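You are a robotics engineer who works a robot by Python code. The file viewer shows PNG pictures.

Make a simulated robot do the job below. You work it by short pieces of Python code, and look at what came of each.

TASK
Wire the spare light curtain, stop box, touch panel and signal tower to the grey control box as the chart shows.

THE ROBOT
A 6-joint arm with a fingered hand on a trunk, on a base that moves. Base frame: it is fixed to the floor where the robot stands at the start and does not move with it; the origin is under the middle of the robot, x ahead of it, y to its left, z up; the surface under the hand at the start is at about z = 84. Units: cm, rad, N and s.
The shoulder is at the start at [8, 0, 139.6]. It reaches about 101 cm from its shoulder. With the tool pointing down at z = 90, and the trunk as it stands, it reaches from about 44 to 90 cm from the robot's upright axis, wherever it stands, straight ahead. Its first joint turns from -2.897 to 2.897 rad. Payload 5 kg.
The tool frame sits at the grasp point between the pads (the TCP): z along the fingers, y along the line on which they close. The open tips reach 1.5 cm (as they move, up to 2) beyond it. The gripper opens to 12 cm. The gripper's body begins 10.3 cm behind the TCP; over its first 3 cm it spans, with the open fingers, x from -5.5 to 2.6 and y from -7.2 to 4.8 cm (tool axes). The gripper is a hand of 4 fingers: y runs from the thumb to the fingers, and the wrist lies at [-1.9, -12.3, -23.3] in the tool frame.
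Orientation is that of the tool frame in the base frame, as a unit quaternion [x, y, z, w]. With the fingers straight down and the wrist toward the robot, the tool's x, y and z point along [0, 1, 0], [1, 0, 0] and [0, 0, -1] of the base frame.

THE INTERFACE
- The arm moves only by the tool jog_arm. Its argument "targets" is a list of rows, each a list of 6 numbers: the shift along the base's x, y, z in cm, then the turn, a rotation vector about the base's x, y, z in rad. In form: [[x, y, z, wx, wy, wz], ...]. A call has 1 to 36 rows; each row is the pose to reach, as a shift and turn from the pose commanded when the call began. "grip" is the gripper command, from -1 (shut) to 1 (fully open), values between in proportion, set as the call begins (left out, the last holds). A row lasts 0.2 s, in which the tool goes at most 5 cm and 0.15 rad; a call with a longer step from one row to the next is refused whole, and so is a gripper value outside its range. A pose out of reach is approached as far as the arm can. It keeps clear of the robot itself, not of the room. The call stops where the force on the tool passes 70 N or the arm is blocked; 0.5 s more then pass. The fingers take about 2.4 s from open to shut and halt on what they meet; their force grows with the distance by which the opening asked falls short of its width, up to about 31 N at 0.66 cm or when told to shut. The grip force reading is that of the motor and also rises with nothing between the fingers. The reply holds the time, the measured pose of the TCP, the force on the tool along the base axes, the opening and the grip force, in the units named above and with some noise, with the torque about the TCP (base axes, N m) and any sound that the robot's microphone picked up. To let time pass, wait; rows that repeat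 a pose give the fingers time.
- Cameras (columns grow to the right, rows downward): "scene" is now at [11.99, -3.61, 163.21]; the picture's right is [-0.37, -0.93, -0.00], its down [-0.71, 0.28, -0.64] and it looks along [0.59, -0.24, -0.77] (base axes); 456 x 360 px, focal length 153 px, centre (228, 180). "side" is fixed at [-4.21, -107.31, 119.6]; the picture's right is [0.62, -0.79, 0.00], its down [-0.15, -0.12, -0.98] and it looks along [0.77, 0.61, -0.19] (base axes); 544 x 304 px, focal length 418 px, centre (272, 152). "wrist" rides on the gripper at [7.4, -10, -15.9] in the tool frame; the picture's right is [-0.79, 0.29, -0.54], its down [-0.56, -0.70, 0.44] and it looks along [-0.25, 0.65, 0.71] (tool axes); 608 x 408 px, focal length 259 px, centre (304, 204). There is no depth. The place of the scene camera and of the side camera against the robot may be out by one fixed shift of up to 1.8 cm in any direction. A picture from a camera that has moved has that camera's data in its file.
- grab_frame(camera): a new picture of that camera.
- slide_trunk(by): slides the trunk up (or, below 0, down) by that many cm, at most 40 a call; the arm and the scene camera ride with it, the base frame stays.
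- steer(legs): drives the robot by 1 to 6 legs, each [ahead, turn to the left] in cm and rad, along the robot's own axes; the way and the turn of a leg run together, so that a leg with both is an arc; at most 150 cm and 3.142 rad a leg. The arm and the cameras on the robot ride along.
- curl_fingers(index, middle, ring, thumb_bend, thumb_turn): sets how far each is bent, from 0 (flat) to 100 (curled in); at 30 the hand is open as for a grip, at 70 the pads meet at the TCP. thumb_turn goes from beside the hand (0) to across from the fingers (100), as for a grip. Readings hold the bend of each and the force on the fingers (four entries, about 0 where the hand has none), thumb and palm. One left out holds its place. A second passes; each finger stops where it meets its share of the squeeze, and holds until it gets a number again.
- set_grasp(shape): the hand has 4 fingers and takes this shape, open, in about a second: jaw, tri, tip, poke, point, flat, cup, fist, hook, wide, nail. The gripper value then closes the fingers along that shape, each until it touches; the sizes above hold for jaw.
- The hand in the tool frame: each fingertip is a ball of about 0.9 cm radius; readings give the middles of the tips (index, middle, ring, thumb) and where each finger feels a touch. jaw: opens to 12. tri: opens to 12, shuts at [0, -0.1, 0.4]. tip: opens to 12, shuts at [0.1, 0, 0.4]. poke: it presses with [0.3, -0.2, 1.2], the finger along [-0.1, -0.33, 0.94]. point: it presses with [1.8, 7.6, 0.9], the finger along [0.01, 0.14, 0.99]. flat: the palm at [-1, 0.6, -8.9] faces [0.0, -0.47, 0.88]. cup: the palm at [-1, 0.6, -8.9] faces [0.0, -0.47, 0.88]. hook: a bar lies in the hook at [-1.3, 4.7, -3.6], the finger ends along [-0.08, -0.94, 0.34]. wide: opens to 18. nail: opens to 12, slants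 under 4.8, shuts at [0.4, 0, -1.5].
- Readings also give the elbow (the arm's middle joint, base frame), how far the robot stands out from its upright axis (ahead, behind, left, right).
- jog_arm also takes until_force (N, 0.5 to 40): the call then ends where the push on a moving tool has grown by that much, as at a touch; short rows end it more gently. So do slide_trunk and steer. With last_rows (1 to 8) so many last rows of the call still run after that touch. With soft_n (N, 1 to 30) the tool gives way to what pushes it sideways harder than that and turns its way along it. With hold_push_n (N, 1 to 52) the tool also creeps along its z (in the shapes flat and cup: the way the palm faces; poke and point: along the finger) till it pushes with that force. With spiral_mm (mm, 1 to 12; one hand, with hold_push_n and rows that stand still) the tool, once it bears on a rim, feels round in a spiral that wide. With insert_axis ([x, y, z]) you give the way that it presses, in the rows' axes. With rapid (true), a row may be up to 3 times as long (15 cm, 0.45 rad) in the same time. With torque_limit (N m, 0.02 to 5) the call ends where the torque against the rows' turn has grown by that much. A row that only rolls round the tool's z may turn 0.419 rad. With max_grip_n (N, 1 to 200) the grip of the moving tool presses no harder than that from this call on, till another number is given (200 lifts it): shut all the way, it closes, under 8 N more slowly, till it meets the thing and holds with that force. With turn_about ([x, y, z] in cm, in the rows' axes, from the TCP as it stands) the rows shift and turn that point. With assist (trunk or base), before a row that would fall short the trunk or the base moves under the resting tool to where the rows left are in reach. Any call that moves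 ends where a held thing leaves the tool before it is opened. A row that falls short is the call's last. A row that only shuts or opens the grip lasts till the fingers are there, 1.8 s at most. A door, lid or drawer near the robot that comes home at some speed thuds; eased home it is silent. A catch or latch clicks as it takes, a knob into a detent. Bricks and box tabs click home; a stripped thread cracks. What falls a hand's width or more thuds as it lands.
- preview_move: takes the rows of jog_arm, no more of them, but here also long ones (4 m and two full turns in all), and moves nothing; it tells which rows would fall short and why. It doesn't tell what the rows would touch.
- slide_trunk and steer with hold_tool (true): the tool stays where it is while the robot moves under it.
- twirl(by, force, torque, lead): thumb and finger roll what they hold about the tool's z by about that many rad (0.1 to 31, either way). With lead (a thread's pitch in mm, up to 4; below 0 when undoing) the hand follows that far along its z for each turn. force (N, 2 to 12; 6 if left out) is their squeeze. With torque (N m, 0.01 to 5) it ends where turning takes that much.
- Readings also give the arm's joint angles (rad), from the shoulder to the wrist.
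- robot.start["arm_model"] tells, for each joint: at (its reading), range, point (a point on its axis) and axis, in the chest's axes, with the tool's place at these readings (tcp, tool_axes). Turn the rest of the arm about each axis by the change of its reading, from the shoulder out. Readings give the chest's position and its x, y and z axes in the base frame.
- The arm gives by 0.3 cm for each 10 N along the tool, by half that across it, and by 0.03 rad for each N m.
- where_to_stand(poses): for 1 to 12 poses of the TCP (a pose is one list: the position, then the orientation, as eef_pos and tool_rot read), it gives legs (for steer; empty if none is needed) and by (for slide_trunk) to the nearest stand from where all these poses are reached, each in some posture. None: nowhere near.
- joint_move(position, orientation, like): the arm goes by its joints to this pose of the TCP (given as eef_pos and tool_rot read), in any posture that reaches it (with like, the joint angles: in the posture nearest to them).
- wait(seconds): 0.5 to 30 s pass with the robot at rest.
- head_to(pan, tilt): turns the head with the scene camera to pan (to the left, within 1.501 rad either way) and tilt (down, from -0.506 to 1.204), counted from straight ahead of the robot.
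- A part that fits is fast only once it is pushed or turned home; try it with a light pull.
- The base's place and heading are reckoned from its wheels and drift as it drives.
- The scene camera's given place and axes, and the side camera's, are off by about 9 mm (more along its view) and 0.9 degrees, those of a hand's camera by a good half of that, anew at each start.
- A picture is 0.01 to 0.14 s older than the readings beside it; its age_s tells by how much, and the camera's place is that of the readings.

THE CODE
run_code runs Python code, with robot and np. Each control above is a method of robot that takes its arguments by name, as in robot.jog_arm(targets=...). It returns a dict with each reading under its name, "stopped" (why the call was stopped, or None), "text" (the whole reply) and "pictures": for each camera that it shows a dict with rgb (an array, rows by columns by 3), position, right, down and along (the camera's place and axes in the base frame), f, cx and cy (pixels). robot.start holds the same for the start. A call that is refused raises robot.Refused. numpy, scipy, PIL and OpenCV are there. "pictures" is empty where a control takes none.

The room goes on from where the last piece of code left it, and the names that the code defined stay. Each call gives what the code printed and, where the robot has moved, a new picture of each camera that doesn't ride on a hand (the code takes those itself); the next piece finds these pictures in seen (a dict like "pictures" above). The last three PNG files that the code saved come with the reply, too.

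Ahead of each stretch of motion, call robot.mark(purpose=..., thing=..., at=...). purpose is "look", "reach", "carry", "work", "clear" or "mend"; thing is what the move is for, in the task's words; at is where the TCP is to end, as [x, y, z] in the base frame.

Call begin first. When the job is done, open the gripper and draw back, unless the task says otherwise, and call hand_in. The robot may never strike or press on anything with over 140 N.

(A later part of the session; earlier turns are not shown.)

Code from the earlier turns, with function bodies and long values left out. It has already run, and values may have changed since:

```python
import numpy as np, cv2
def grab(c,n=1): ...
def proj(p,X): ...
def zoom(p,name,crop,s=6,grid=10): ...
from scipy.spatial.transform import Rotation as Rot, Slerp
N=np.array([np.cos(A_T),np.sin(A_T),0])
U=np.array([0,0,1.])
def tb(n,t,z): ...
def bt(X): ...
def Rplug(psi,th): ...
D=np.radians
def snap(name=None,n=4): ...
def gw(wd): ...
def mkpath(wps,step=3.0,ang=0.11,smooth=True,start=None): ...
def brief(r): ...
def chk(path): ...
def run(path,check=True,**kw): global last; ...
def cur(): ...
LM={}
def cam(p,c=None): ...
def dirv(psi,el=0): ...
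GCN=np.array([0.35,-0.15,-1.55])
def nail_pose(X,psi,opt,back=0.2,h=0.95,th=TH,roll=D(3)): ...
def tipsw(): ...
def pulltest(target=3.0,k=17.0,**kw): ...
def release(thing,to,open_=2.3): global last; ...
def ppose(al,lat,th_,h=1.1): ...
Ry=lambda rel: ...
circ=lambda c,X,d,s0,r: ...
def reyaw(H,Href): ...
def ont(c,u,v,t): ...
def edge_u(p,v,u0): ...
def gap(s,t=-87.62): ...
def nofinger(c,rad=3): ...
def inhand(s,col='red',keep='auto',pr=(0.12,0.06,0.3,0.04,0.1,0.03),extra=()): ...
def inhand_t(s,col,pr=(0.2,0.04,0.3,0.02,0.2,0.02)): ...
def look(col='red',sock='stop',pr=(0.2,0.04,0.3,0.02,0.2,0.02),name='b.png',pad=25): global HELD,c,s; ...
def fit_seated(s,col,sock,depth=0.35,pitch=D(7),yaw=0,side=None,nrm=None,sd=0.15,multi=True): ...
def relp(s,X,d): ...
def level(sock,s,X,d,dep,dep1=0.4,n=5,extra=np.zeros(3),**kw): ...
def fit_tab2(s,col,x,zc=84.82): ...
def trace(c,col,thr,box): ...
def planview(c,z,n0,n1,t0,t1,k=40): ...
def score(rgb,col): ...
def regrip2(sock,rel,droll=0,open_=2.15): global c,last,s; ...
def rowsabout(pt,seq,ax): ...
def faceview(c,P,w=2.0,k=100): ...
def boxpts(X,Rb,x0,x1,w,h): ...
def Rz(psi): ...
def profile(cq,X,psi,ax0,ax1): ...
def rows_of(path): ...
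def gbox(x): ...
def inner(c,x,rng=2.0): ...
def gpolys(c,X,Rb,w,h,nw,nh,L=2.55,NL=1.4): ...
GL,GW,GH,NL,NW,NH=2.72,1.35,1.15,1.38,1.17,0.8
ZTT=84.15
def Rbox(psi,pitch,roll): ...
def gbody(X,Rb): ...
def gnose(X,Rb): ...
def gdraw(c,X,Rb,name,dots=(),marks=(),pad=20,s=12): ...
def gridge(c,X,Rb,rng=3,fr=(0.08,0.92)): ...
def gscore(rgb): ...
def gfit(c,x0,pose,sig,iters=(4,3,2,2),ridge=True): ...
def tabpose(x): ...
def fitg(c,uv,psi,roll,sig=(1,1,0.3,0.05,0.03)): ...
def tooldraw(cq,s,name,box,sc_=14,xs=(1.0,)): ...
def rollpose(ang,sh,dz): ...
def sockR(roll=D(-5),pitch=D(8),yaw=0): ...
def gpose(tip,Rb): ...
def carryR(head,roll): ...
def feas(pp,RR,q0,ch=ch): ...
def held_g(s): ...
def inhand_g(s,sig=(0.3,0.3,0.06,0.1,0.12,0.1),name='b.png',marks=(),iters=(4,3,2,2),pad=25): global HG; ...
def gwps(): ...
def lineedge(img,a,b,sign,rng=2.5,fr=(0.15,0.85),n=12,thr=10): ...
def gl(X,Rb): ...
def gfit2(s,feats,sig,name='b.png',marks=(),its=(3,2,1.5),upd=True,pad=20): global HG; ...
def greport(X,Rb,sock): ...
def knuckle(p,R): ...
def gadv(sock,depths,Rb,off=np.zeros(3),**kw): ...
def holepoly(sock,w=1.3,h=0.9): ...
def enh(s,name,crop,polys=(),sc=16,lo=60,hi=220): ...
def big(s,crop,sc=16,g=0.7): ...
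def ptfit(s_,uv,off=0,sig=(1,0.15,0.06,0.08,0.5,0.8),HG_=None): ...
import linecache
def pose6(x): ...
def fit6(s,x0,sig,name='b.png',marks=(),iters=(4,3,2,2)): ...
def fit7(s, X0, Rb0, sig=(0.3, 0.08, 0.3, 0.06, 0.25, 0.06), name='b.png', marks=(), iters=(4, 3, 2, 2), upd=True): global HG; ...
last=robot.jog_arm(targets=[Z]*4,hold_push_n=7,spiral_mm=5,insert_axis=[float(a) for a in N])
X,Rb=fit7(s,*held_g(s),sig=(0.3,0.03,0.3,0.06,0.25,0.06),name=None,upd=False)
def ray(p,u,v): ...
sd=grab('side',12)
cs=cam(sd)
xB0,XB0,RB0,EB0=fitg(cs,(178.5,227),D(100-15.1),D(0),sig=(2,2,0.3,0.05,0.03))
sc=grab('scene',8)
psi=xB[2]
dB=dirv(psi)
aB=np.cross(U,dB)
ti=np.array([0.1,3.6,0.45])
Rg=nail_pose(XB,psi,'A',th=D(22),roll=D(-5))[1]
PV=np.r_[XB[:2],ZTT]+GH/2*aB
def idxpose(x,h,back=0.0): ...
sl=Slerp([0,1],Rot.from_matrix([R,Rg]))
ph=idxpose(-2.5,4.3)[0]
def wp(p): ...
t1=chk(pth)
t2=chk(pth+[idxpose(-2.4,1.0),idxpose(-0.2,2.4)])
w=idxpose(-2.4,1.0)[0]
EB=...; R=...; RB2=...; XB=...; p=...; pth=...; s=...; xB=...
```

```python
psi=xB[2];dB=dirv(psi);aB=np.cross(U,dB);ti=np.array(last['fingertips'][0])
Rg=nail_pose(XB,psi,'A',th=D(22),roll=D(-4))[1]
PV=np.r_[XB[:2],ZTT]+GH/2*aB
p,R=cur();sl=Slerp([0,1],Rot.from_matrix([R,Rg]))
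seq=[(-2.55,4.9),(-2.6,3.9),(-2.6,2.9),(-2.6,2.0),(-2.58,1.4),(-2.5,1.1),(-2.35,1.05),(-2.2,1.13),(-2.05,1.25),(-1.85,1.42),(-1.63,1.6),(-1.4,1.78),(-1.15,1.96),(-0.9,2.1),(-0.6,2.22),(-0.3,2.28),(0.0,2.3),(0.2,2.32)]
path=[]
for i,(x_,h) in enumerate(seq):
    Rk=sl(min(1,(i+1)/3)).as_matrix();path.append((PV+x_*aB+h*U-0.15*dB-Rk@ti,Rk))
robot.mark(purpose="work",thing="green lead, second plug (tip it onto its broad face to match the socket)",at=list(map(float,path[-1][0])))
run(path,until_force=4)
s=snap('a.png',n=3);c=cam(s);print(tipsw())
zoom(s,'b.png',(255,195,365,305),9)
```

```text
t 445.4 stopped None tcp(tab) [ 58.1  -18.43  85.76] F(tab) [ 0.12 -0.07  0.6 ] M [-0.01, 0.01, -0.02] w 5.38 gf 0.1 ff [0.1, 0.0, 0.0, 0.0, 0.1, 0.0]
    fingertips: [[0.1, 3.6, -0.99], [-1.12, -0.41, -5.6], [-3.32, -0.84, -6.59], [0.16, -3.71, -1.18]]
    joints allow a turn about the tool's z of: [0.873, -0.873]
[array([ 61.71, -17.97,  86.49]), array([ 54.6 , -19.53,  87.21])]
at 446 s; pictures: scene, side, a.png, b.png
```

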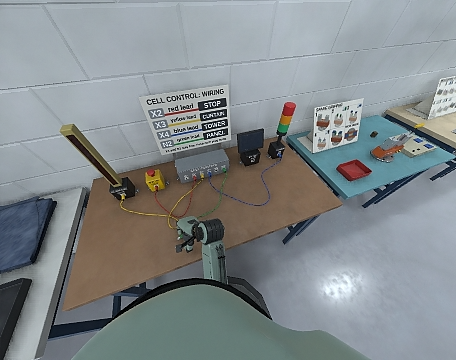

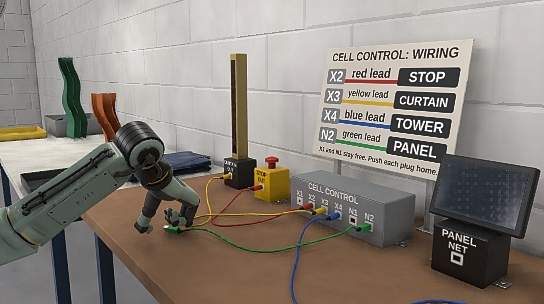

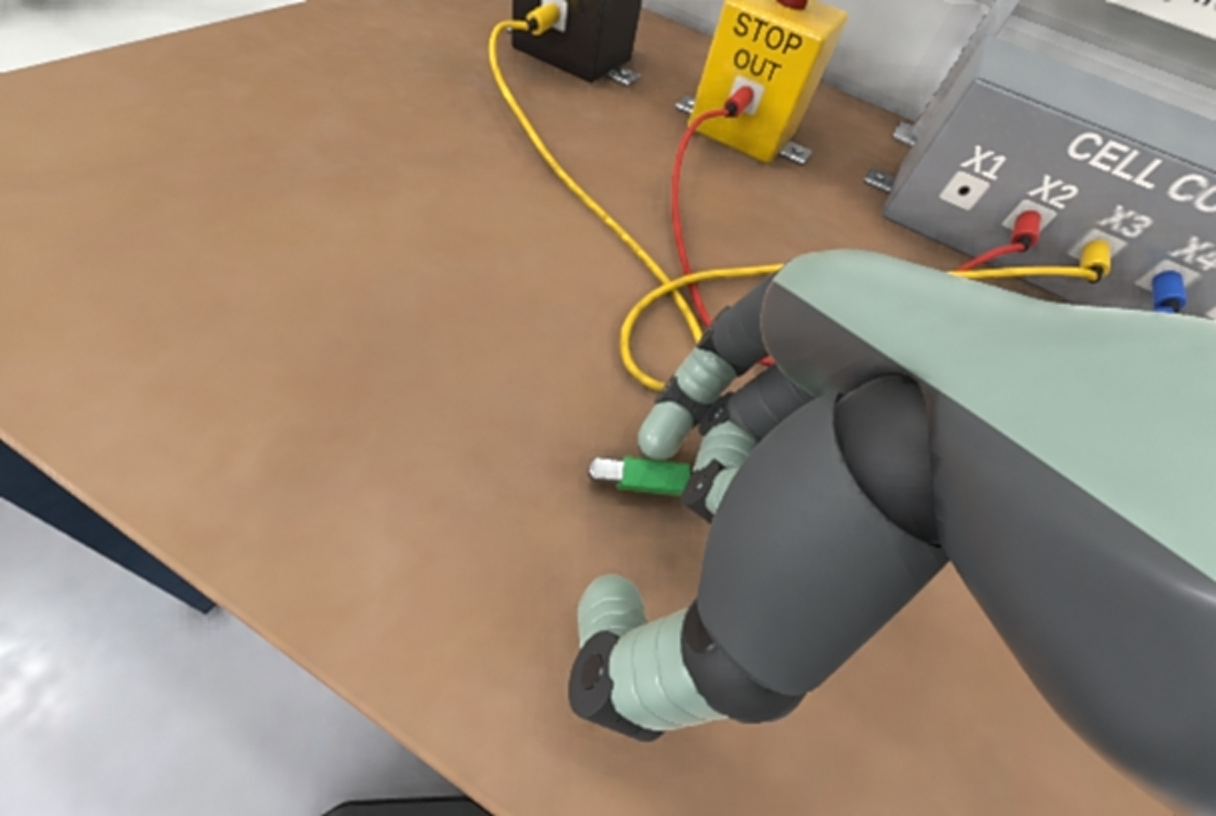

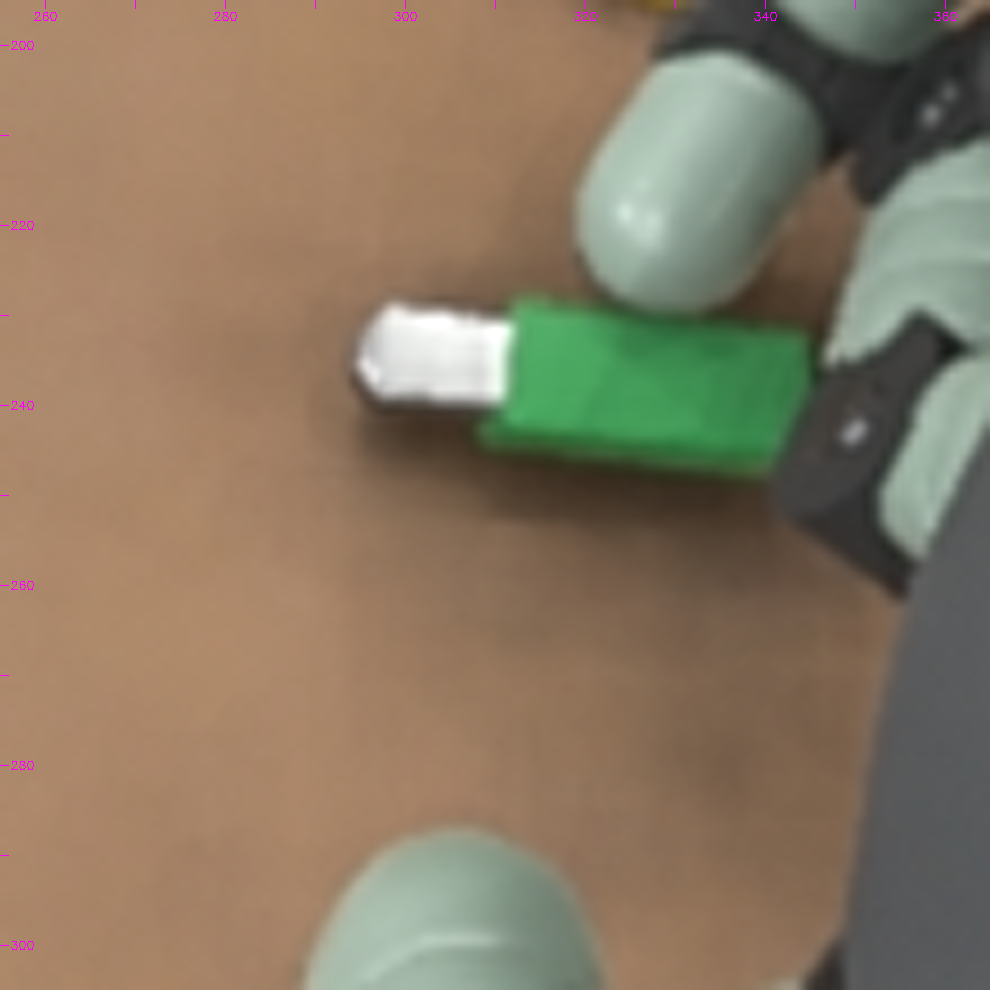

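```python
s=snap(n=6);c=cam(s)
best=[]
for r0 in (90,75,60,45):
    x_,X_,R_,E_=fitg(c,(327,238),psi+D(14),D(r0),sig=(1,1,0.3,0.3,0.03))
    best.append((x_,X_,R_,E_))
x_,X_,R_,E_=best[1]
d_=R_[:,0];a2=np.cross(U,d_);tc=s['tcp']+s['R']@np.array(last['fingertips'][0])
print('index rel centre: lateral %.2f h %.2f axial %.2f'%((tc-X_)@a2,tc[2]-ZTT,(tc-X_)@d_),'in plug',R_.T@(tc-X_))
gdraw(c,X_,R_,'a.png',E_,marks=[proj(c,tc)])
sd=grab('side',10);cs=cam(sd);gdraw(cs,X_,R_,'b.png',pad=14,s=24)
```

```text
[ 60.82 -18.54  84.98] [102.62  70.47] 0.79 40
[ 60.81 -18.55  84.99] [101.94  69.4 ] 0.78 43
[ 60.91 -18.57  85.03] [103.02  46.63] 0.34 48
[ 60.91 -18.57  85.03] [103.07  46.34] 0.29 51
index rel centre: lateral -1.07 h 2.34 axial 0.10 in plug [0.1  1.04 1.53]
at 446 s; pictures: a.png, b.png
```

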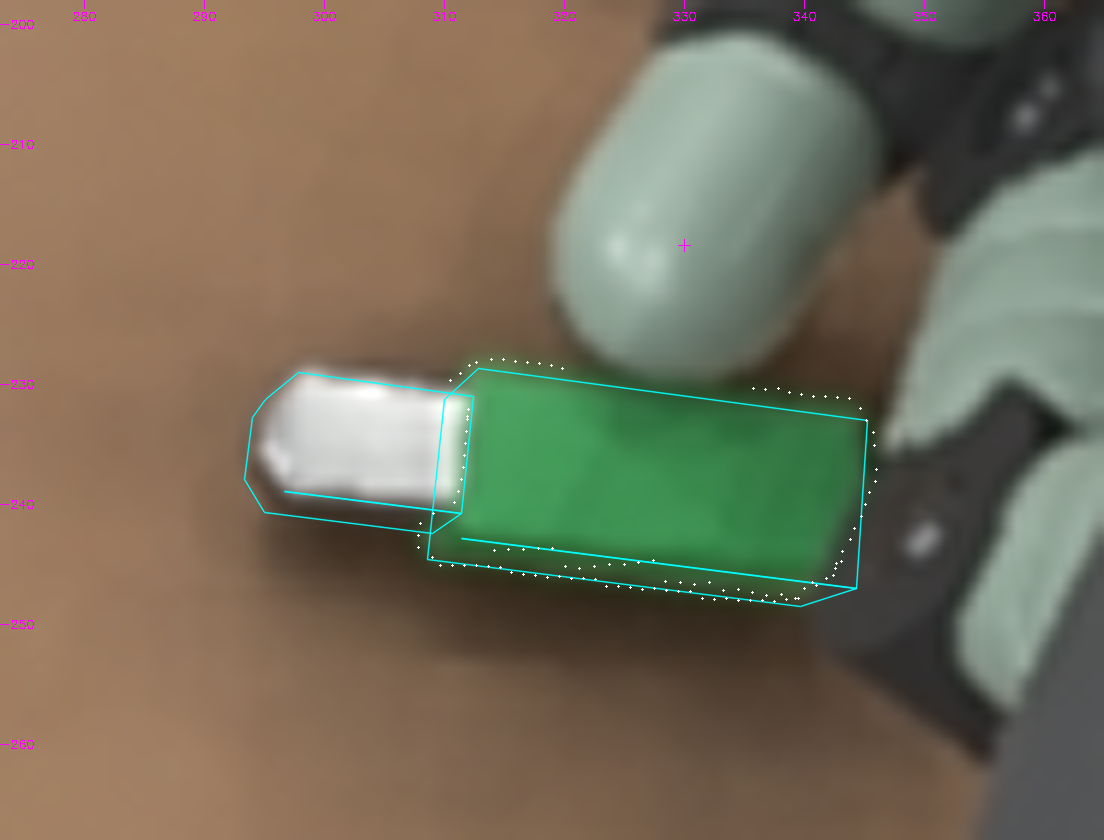

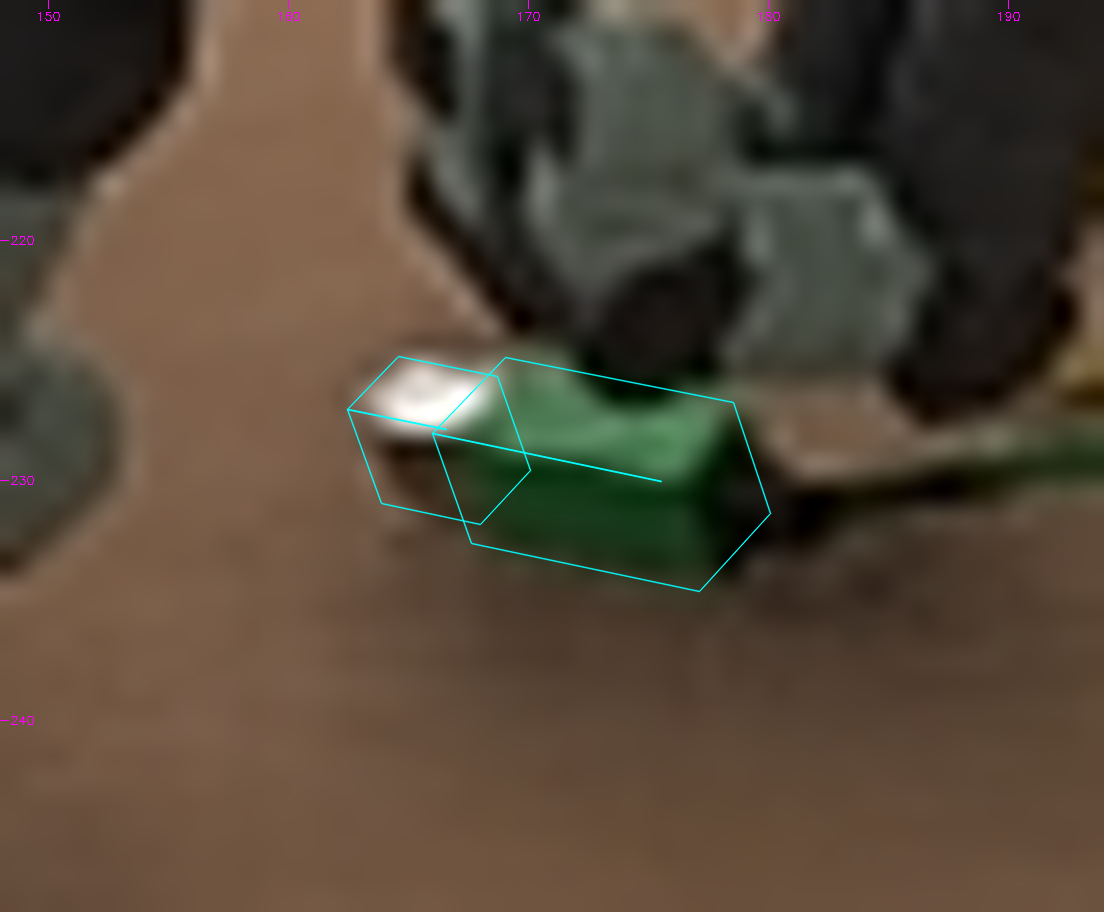

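```python
gdraw(c,best[3][1],best[3][2],'c.png',best[3][3],marks=[proj(c,tc)])
seq=[(0.2,0.03),(0.42,0.06),(0.64,0.07),(0.86,0.06),(1.08,0.02),(1.3,-0.03),(1.5,-0.08)]
last=robot.jog_arm(targets=[[*map(float,x1*a2+h*U),0,0,0] for x1,h in seq],until_force=3);brief(last)
s=snap(n=4);c=cam(s);zoom(s,'a.png',(275,195,365,275),11)
sd=grab('side',8);zoom(sd,'b.png',(145,212,195,245),20)
```

```text
t 447.2 stopped None tcp(tab) [ 56.76 -19.1   85.59] F(tab) [ 0.02 -1.24 -0.6 ] M [-0.01, -0.04, 0.02] w 5.38 gf 0.2 ff [0.1, 0.1, 0.1, 0.0, 0.0, 0.1]
    fingertips: [[0.1, 3.6, -0.99], [-1.12, -0.41, -5.6], [-3.32, -0.84, -6.59], [0.16, -3.71, -1.18]]
    joints allow a turn about the tool's z of: [0.0, -0.873]
at 447 s; pictures: scene, side, c.png, a.png, b.png
```

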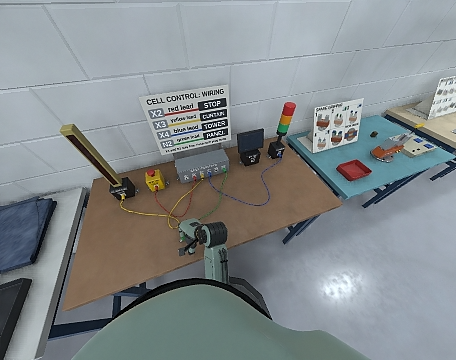

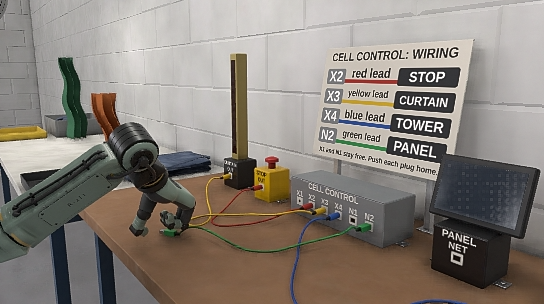

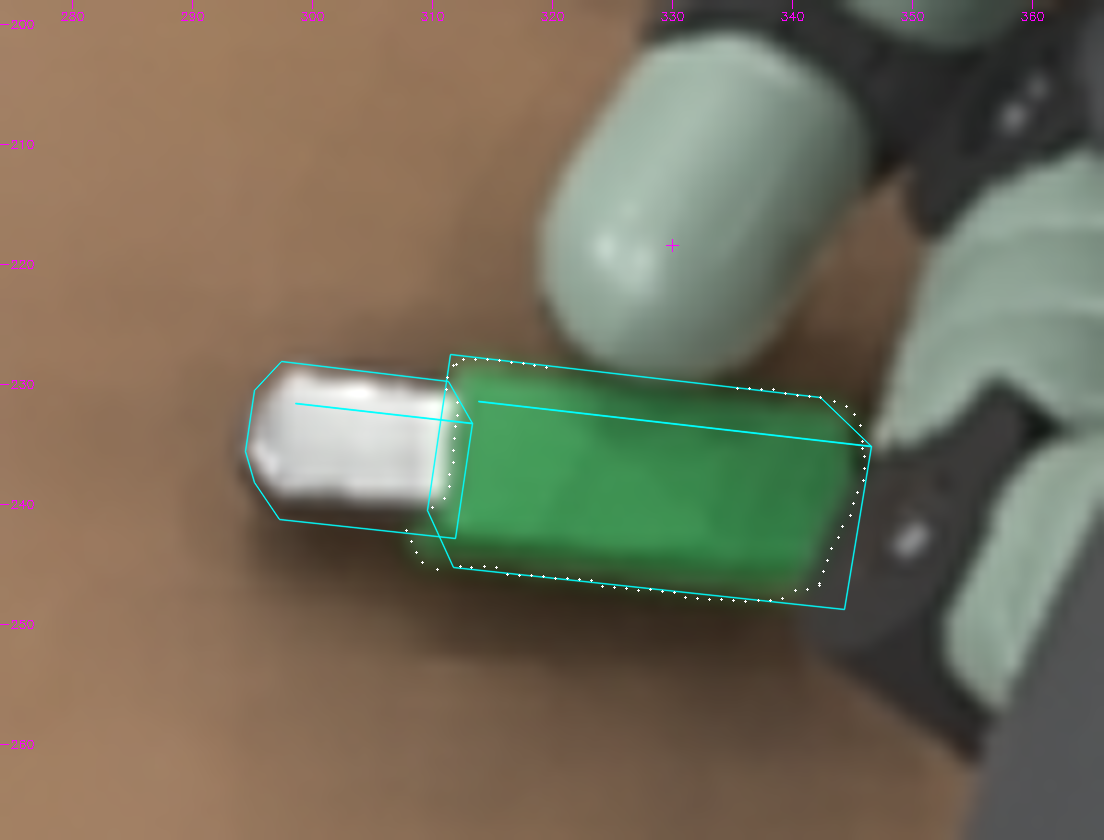

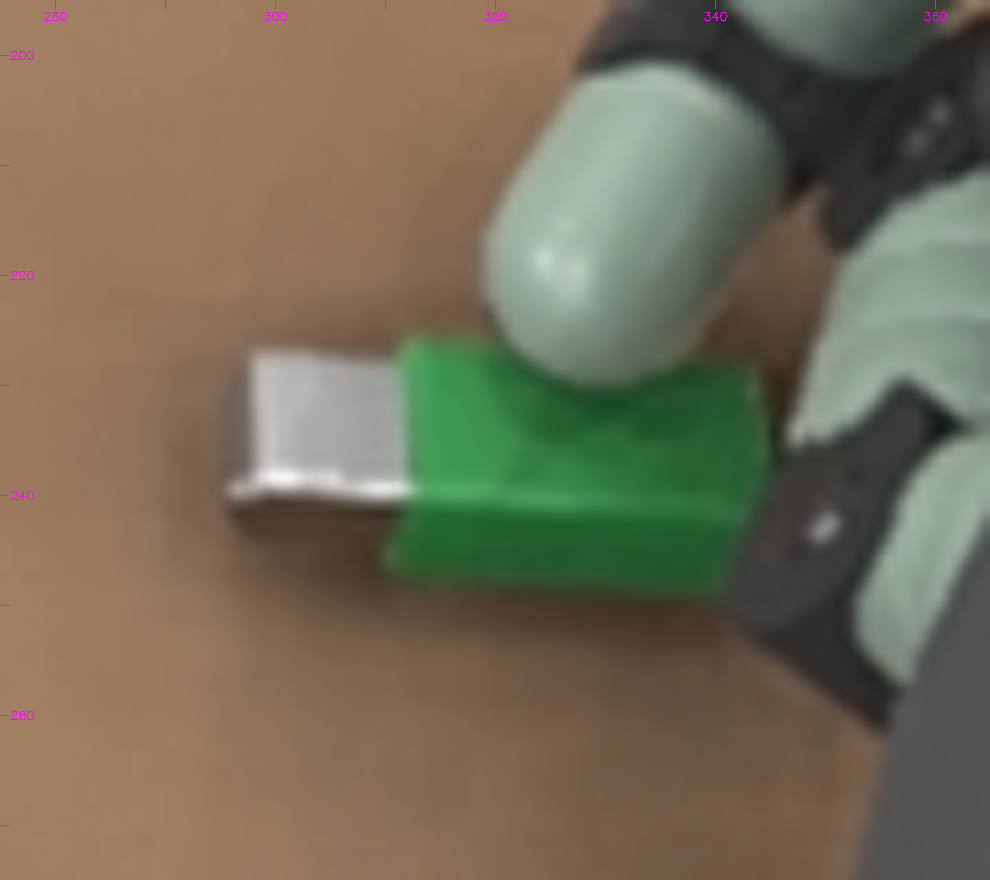

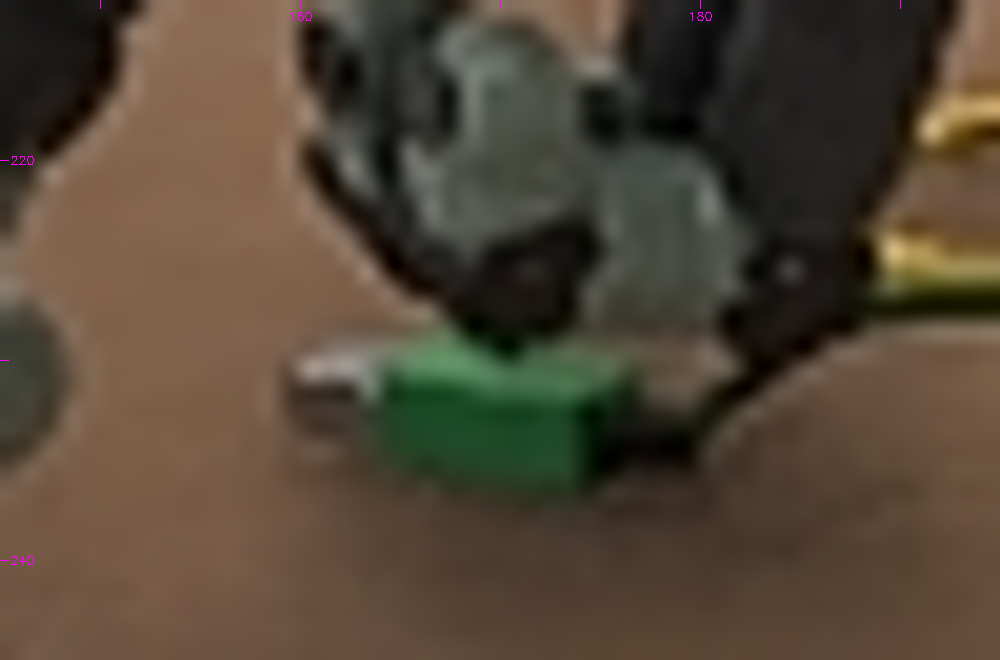

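```python
s=snap(n=8);c=cam(s)
for r0 in (15,0):
    x_,X_,R_,E_=fitg(c,(328,236),D(106),D(r0),sig=(1,1,0.3,0.3,0.03))
d_=R_[:,0];a2=np.cross(U,d_);tc=s['tcp']+s['R']@np.array(last['fingertips'][0])
print('index rel centre: lateral %.2f h %.2f axial %.2f'%((tc-X_)@a2,tc[2]-ZTT,(tc-X_)@d_),'in plug',R_.T@(tc-X_))
gdraw(c,X_,R_,'a.png',E_,marks=[proj(c,tc)])
sd=grab('side',12);cs=cam(sd);gdraw(cs,X_,R_,'b.png',pad=22,s=20)
print(last['joint angles'],last['elbow'],last['chest position'])
```

```text
[ 59.79 -19.3   84.75] [106.08   2.12] 0.24 68
[ 59.79 -19.29  84.75] [105.98   1.94] 0.23 69
index rel centre: lateral -0.93 h 2.21 axial 0.12 in plug [ 0.12 -0.87  1.65]
[0.291, -0.281, 0.0, 2.419, 0.552, -1.695, -0.131] [11.9, -28.28, 92.15] [10.68, -30.01, 132.4]
at 447 s; pictures: a.png, b.png
```

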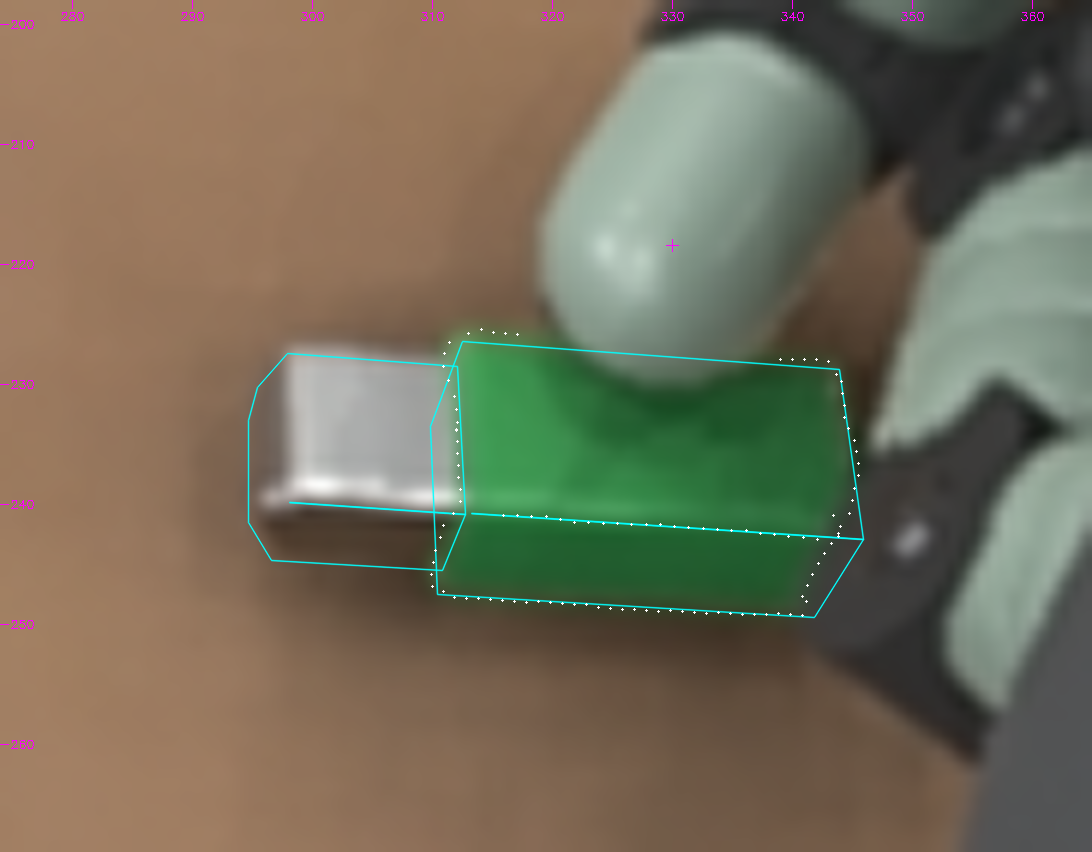

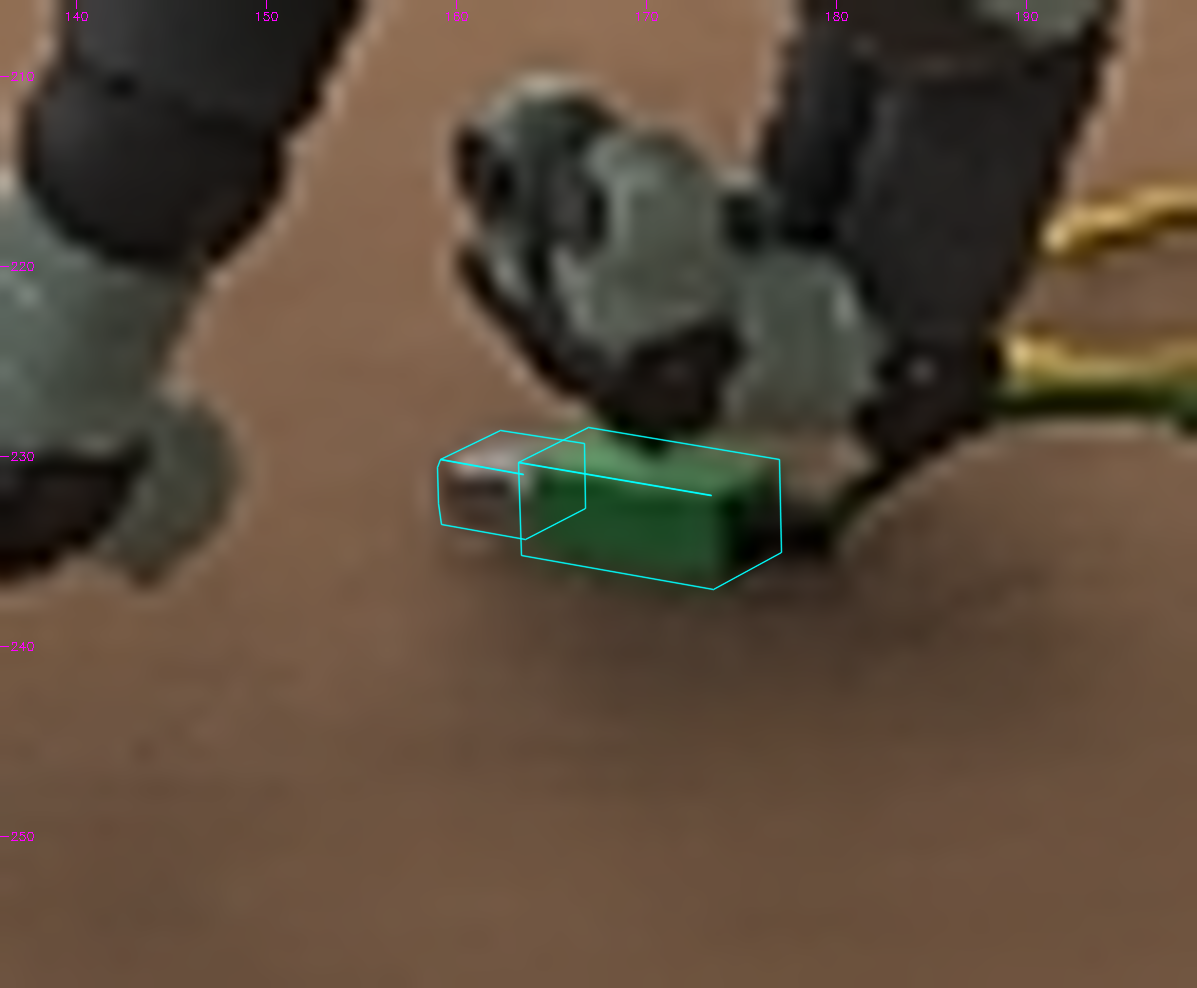

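```python
XB=X_.copy();psi=x_[2]
for hd in (121,116,110):
    for th in (24,28):
        pg,Rg=nail_pose(XB,D(hd-15.1),'A',back=0.2,h=1.1,th=D(th),roll=D(2))
        print(hd,th,chk(mkpath([(pg+0.6*U,Rg),(pg-0.3*U,Rg)],1,0.08))[:200])
pg,Rg=nail_pose(XB,D(116-15.1),'A',back=0.2,h=1.1,th=D(26),roll=D(2))
for th in (10,25):
    Rp=Rplug(D(-15.1),D(th));pp=LM['panel']-1.3*N-Rp@GCN
    Rm=Rplug(D(50-15.1),D(20))
    print(th,chk(mkpath([(pg+5*U,Rg),(tb(66,-45,90),Rm),(pp-6*N,Rp),(pp,Rp)],4,0.12))[:260])
```

```text
121 24 every row is in reach
121 28 every row is in reach
116 24 every row is in reach
116 28 every row is in reach
110 24 every row is in reach
110 28 every row is in reach
10 every row is in reach
25 every row is in reach
at 447 s; pictures: scene, side
```

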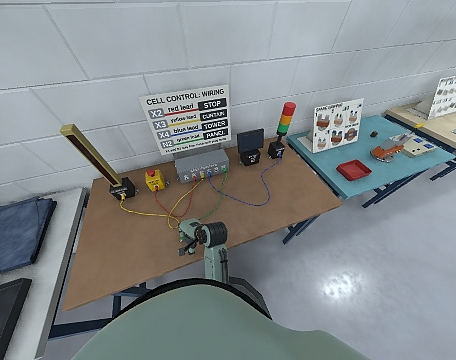

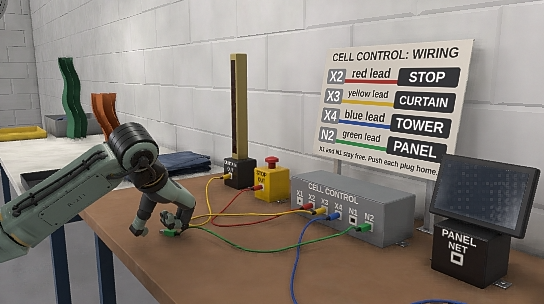

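```python
pg,Rg=nail_pose(XB,psi,'A',back=0.2,h=1.1,th=D(26),roll=D(2))
p,R=cur();sl=Slerp([0,1],Rot.from_matrix([R,Rg]))
pc0=p+R@GCN;pc1=pg+Rg@GCN+0.9*U;print(bt(pc0),bt(pc1))
path=[]
for f,g,hh in ((0.25,0.1,0.1),(0.55,0.3,0.2),(0.8,0.55,0.4),(0.95,0.8,0.7),(1,0.95,0.9),(1,1,1)):
    Rk=sl(g).as_matrix();q=pc0+(pc1-pc0)*f;q[2]=pc0[2]+(pc1[2]-pc0[2])*hh;path.append((q-Rk@GCN,Rk))
robot.mark(purpose="reach",thing="green lead, second plug",at=list(map(float,pg)))
run(path,grip=gw(2.4),max_grip_n=8);print(tipsw())
s=snap(n=4);c=cam(s)
x_,X_,R_,E_=fitg(c,XB,psi,0,sig=(0.6,0.6,0.2,0.2,0.03));relp(s,X_,R_[:,0])
gdraw(c,X_,R_,'a.png',E_,pad=35,s=9)
```

```text
[ 56.9  -19.48  87.24] [ 59.89 -19.47  86.1 ]
t 449.0 stopped None tcp(tab) [ 59.76 -18.95  84.62] F(tab) [0.48 0.54 0.6 ] M [-0.01, -0.04, -0.01] w 2.35 gf 0.1 ff [0.0, 0.1, 0.0, 0.1, 0.1, 0.0]
    fingertips: [[0.4, 2.11, -1.58], [-1.2, -0.3, -5.62], [-3.3, -0.87, -6.56], [0.34, -2.17, -1.57]]
    joints allow a turn about the tool's z of: [1.222, -0.524]
[array([ 61.71, -18.29,  86.37]), array([ 58.08, -20.55,  86.2 ])]
[ 60.   -19.16  84.76] [104.67   3.18] 0.49 25
pinch rel plug: axial -0.17 thumbward 0.18 up 1.53
at 449 s; pictures: scene, side, a.png
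```

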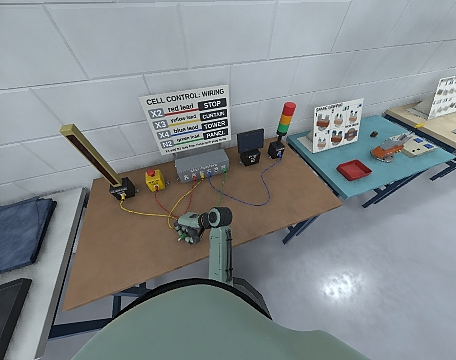

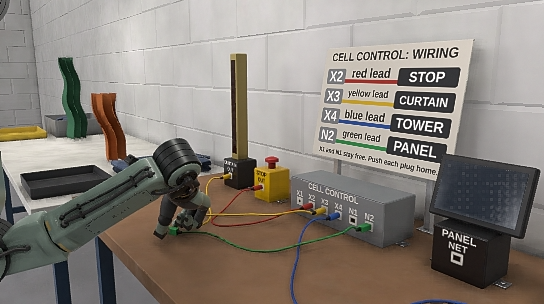

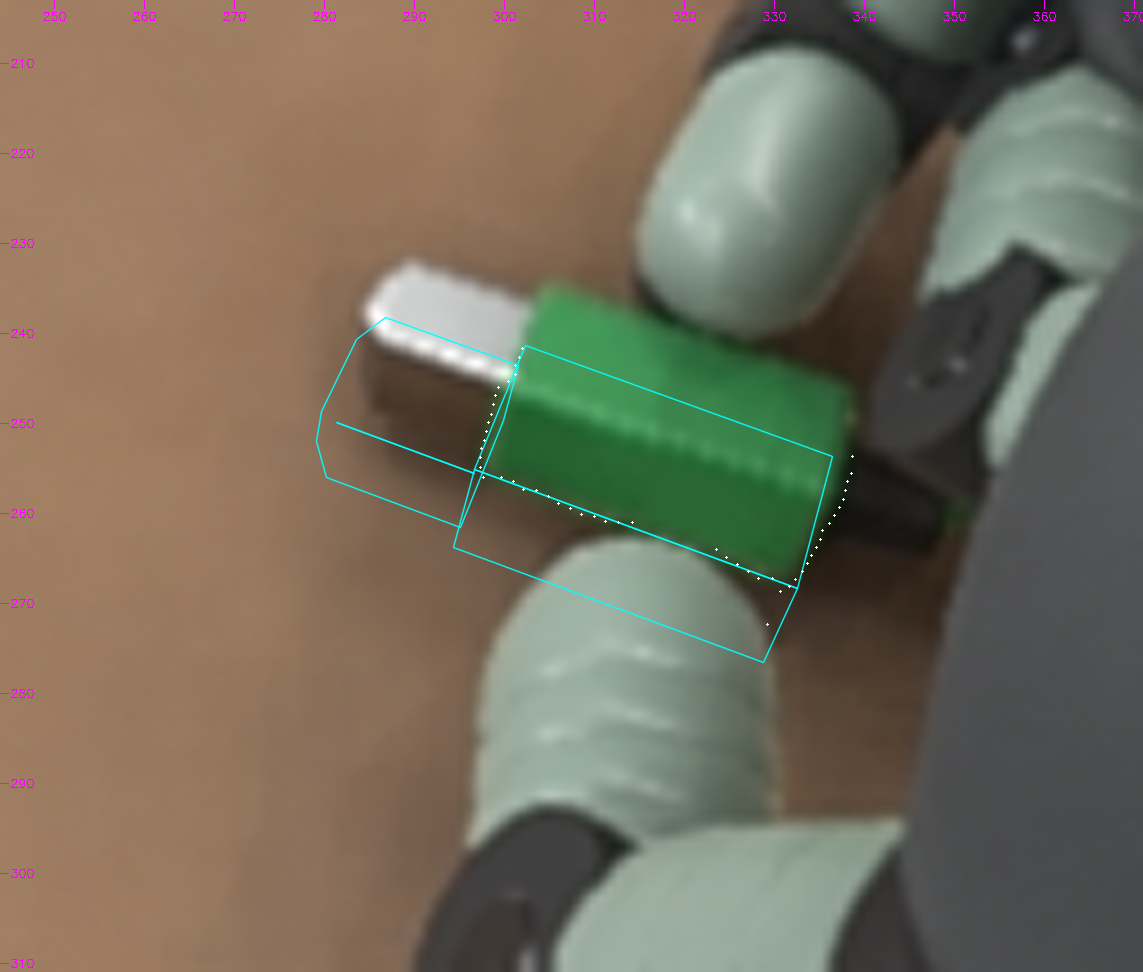

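```python
s=snap(n=8);c=cam(s)
x_,X_,R_,E_=fitg(c,(318,251),psi,D(90),sig=(1,1,0.2,0.3,0.03));relp(s,X_,R_[:,0])
tc=s['tcp']+s['R']@np.array(last['fingertips'][0]);print('index in plug',R_.T@(tc-X_))
gdraw(c,X_,R_,'a.png',E_,pad=35,s=9)
sd=grab('side',12);cs=cam(sd);gdraw(cs,X_,R_,'b.png',pad=30,s=16)
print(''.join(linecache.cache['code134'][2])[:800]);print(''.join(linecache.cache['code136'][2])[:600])
```

```text
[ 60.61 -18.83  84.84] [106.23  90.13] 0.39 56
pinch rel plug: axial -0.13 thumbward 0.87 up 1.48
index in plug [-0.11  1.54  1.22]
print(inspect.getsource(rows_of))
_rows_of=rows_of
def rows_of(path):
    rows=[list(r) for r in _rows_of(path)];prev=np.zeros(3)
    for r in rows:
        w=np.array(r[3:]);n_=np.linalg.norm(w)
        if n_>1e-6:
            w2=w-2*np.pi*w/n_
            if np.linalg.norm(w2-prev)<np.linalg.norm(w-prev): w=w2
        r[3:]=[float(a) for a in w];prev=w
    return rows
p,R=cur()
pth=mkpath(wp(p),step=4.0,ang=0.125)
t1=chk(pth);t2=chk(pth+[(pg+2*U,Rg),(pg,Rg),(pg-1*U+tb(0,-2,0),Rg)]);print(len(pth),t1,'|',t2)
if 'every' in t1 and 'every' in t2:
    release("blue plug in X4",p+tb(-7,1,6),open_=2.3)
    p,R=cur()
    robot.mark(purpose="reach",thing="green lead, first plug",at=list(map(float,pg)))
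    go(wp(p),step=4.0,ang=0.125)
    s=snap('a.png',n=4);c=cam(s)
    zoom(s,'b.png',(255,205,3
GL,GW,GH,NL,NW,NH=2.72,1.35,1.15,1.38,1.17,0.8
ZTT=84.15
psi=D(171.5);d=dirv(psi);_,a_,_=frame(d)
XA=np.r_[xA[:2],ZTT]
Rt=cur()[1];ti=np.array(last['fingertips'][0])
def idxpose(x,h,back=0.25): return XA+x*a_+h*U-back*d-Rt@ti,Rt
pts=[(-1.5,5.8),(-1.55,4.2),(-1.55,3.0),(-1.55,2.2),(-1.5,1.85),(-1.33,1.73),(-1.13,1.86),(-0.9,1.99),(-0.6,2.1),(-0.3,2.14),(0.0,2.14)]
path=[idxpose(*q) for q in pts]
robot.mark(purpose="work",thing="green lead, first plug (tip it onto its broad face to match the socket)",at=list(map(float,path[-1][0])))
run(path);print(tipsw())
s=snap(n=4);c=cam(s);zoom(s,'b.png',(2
at 449 s; pictures: a.png, b.png
```

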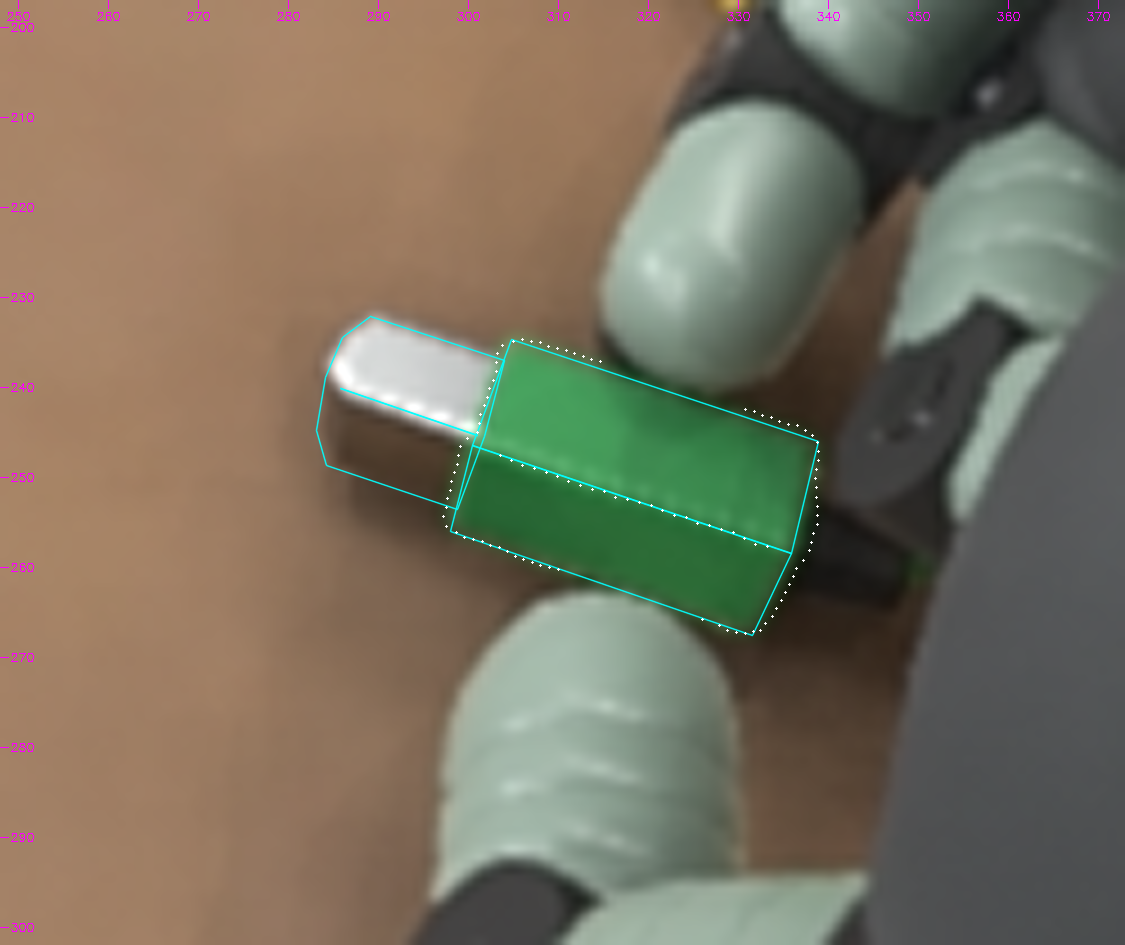

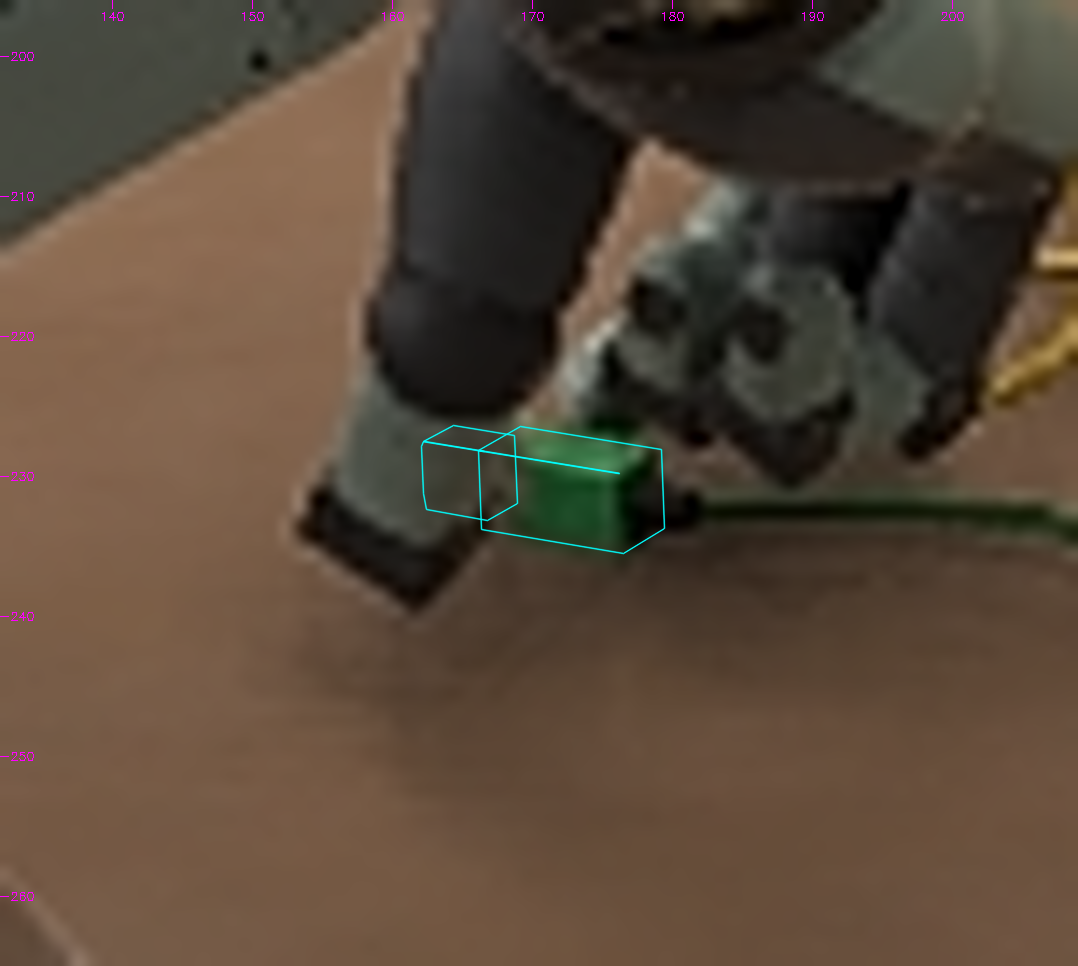

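```python
XB=X_.copy();psi=x_[2];dB=dirv(psi);aB=np.cross(U,dB);ti=np.array([0.45,1.72,-1.52])
Rg=nail_pose(XB,psi+D(3),'A',th=D(20),roll=D(0))[1]
PV=np.r_[XB[:2],ZTT]+GH/2*aB
p,R=cur();sl=Slerp([0,1],Rot.from_matrix([R,Rg]))
seq=[(-2.0,2.25),(-2.3,2.1),(-2.42,1.8),(-2.4,1.5),(-2.28,1.35),(-2.1,1.42),(-1.88,1.6),(-1.64,1.8),(-1.38,1.98),(-1.1,2.13),(-0.8,2.24),(-0.5,2.3),(-0.2,2.32),(0.1,2.32),(0.4,2.31),(0.7,2.29),(1.0,2.26),(1.25,2.22)]
path=[]
for i,(x1,h) in enumerate(seq):
    Rk=sl(min(1,(i+1)/4)).as_matrix();tk=ti+(np.array(last['fingertips'][0])-ti)*max(0,1-(i+1)/3);path.append((PV+x1*aB+h*U-0.15*dB-Rk@tk,Rk))
t1=chk(path+[(path[-1][0]+1.0*aB,Rg)]);print(t1)
if 'every' in t1:
    robot.mark(purpose="mend",thing="green lead, second plug (tip it flat again and trap it)",at=list(map(float,path[-1][0])))
    run(path,until_force=4,grip=gw(1.65))
    s=snap(n=4);c=cam(s);zoom(s,'a.png',(275,195,365,285),11)
    sd=grab('side',8);zoom(sd,'b.png',(140,212,200,248),18)
```

```text
every row is in reach
t 452.9 stopped None tcp(tab) [ 57.75 -20.75  84.6 ] F(tab) [-0.9   0.27  0.4 ] M [0.0, -0.02, -0.02] w 1.67 gf 0.1 ff [0.1, 0.0, 0.1, 0.0, 0.1, 0.0]
    fingertips: [[0.43, 1.8, -1.55], [-1.08, -0.41, -5.59], [-3.27, -0.79, -6.53], [0.28, -1.94, -1.56]]
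    joints allow a turn about the tool's z of: [1.222, -0.349]
at 453 s; pictures: scene, side, a.png, b.png
```

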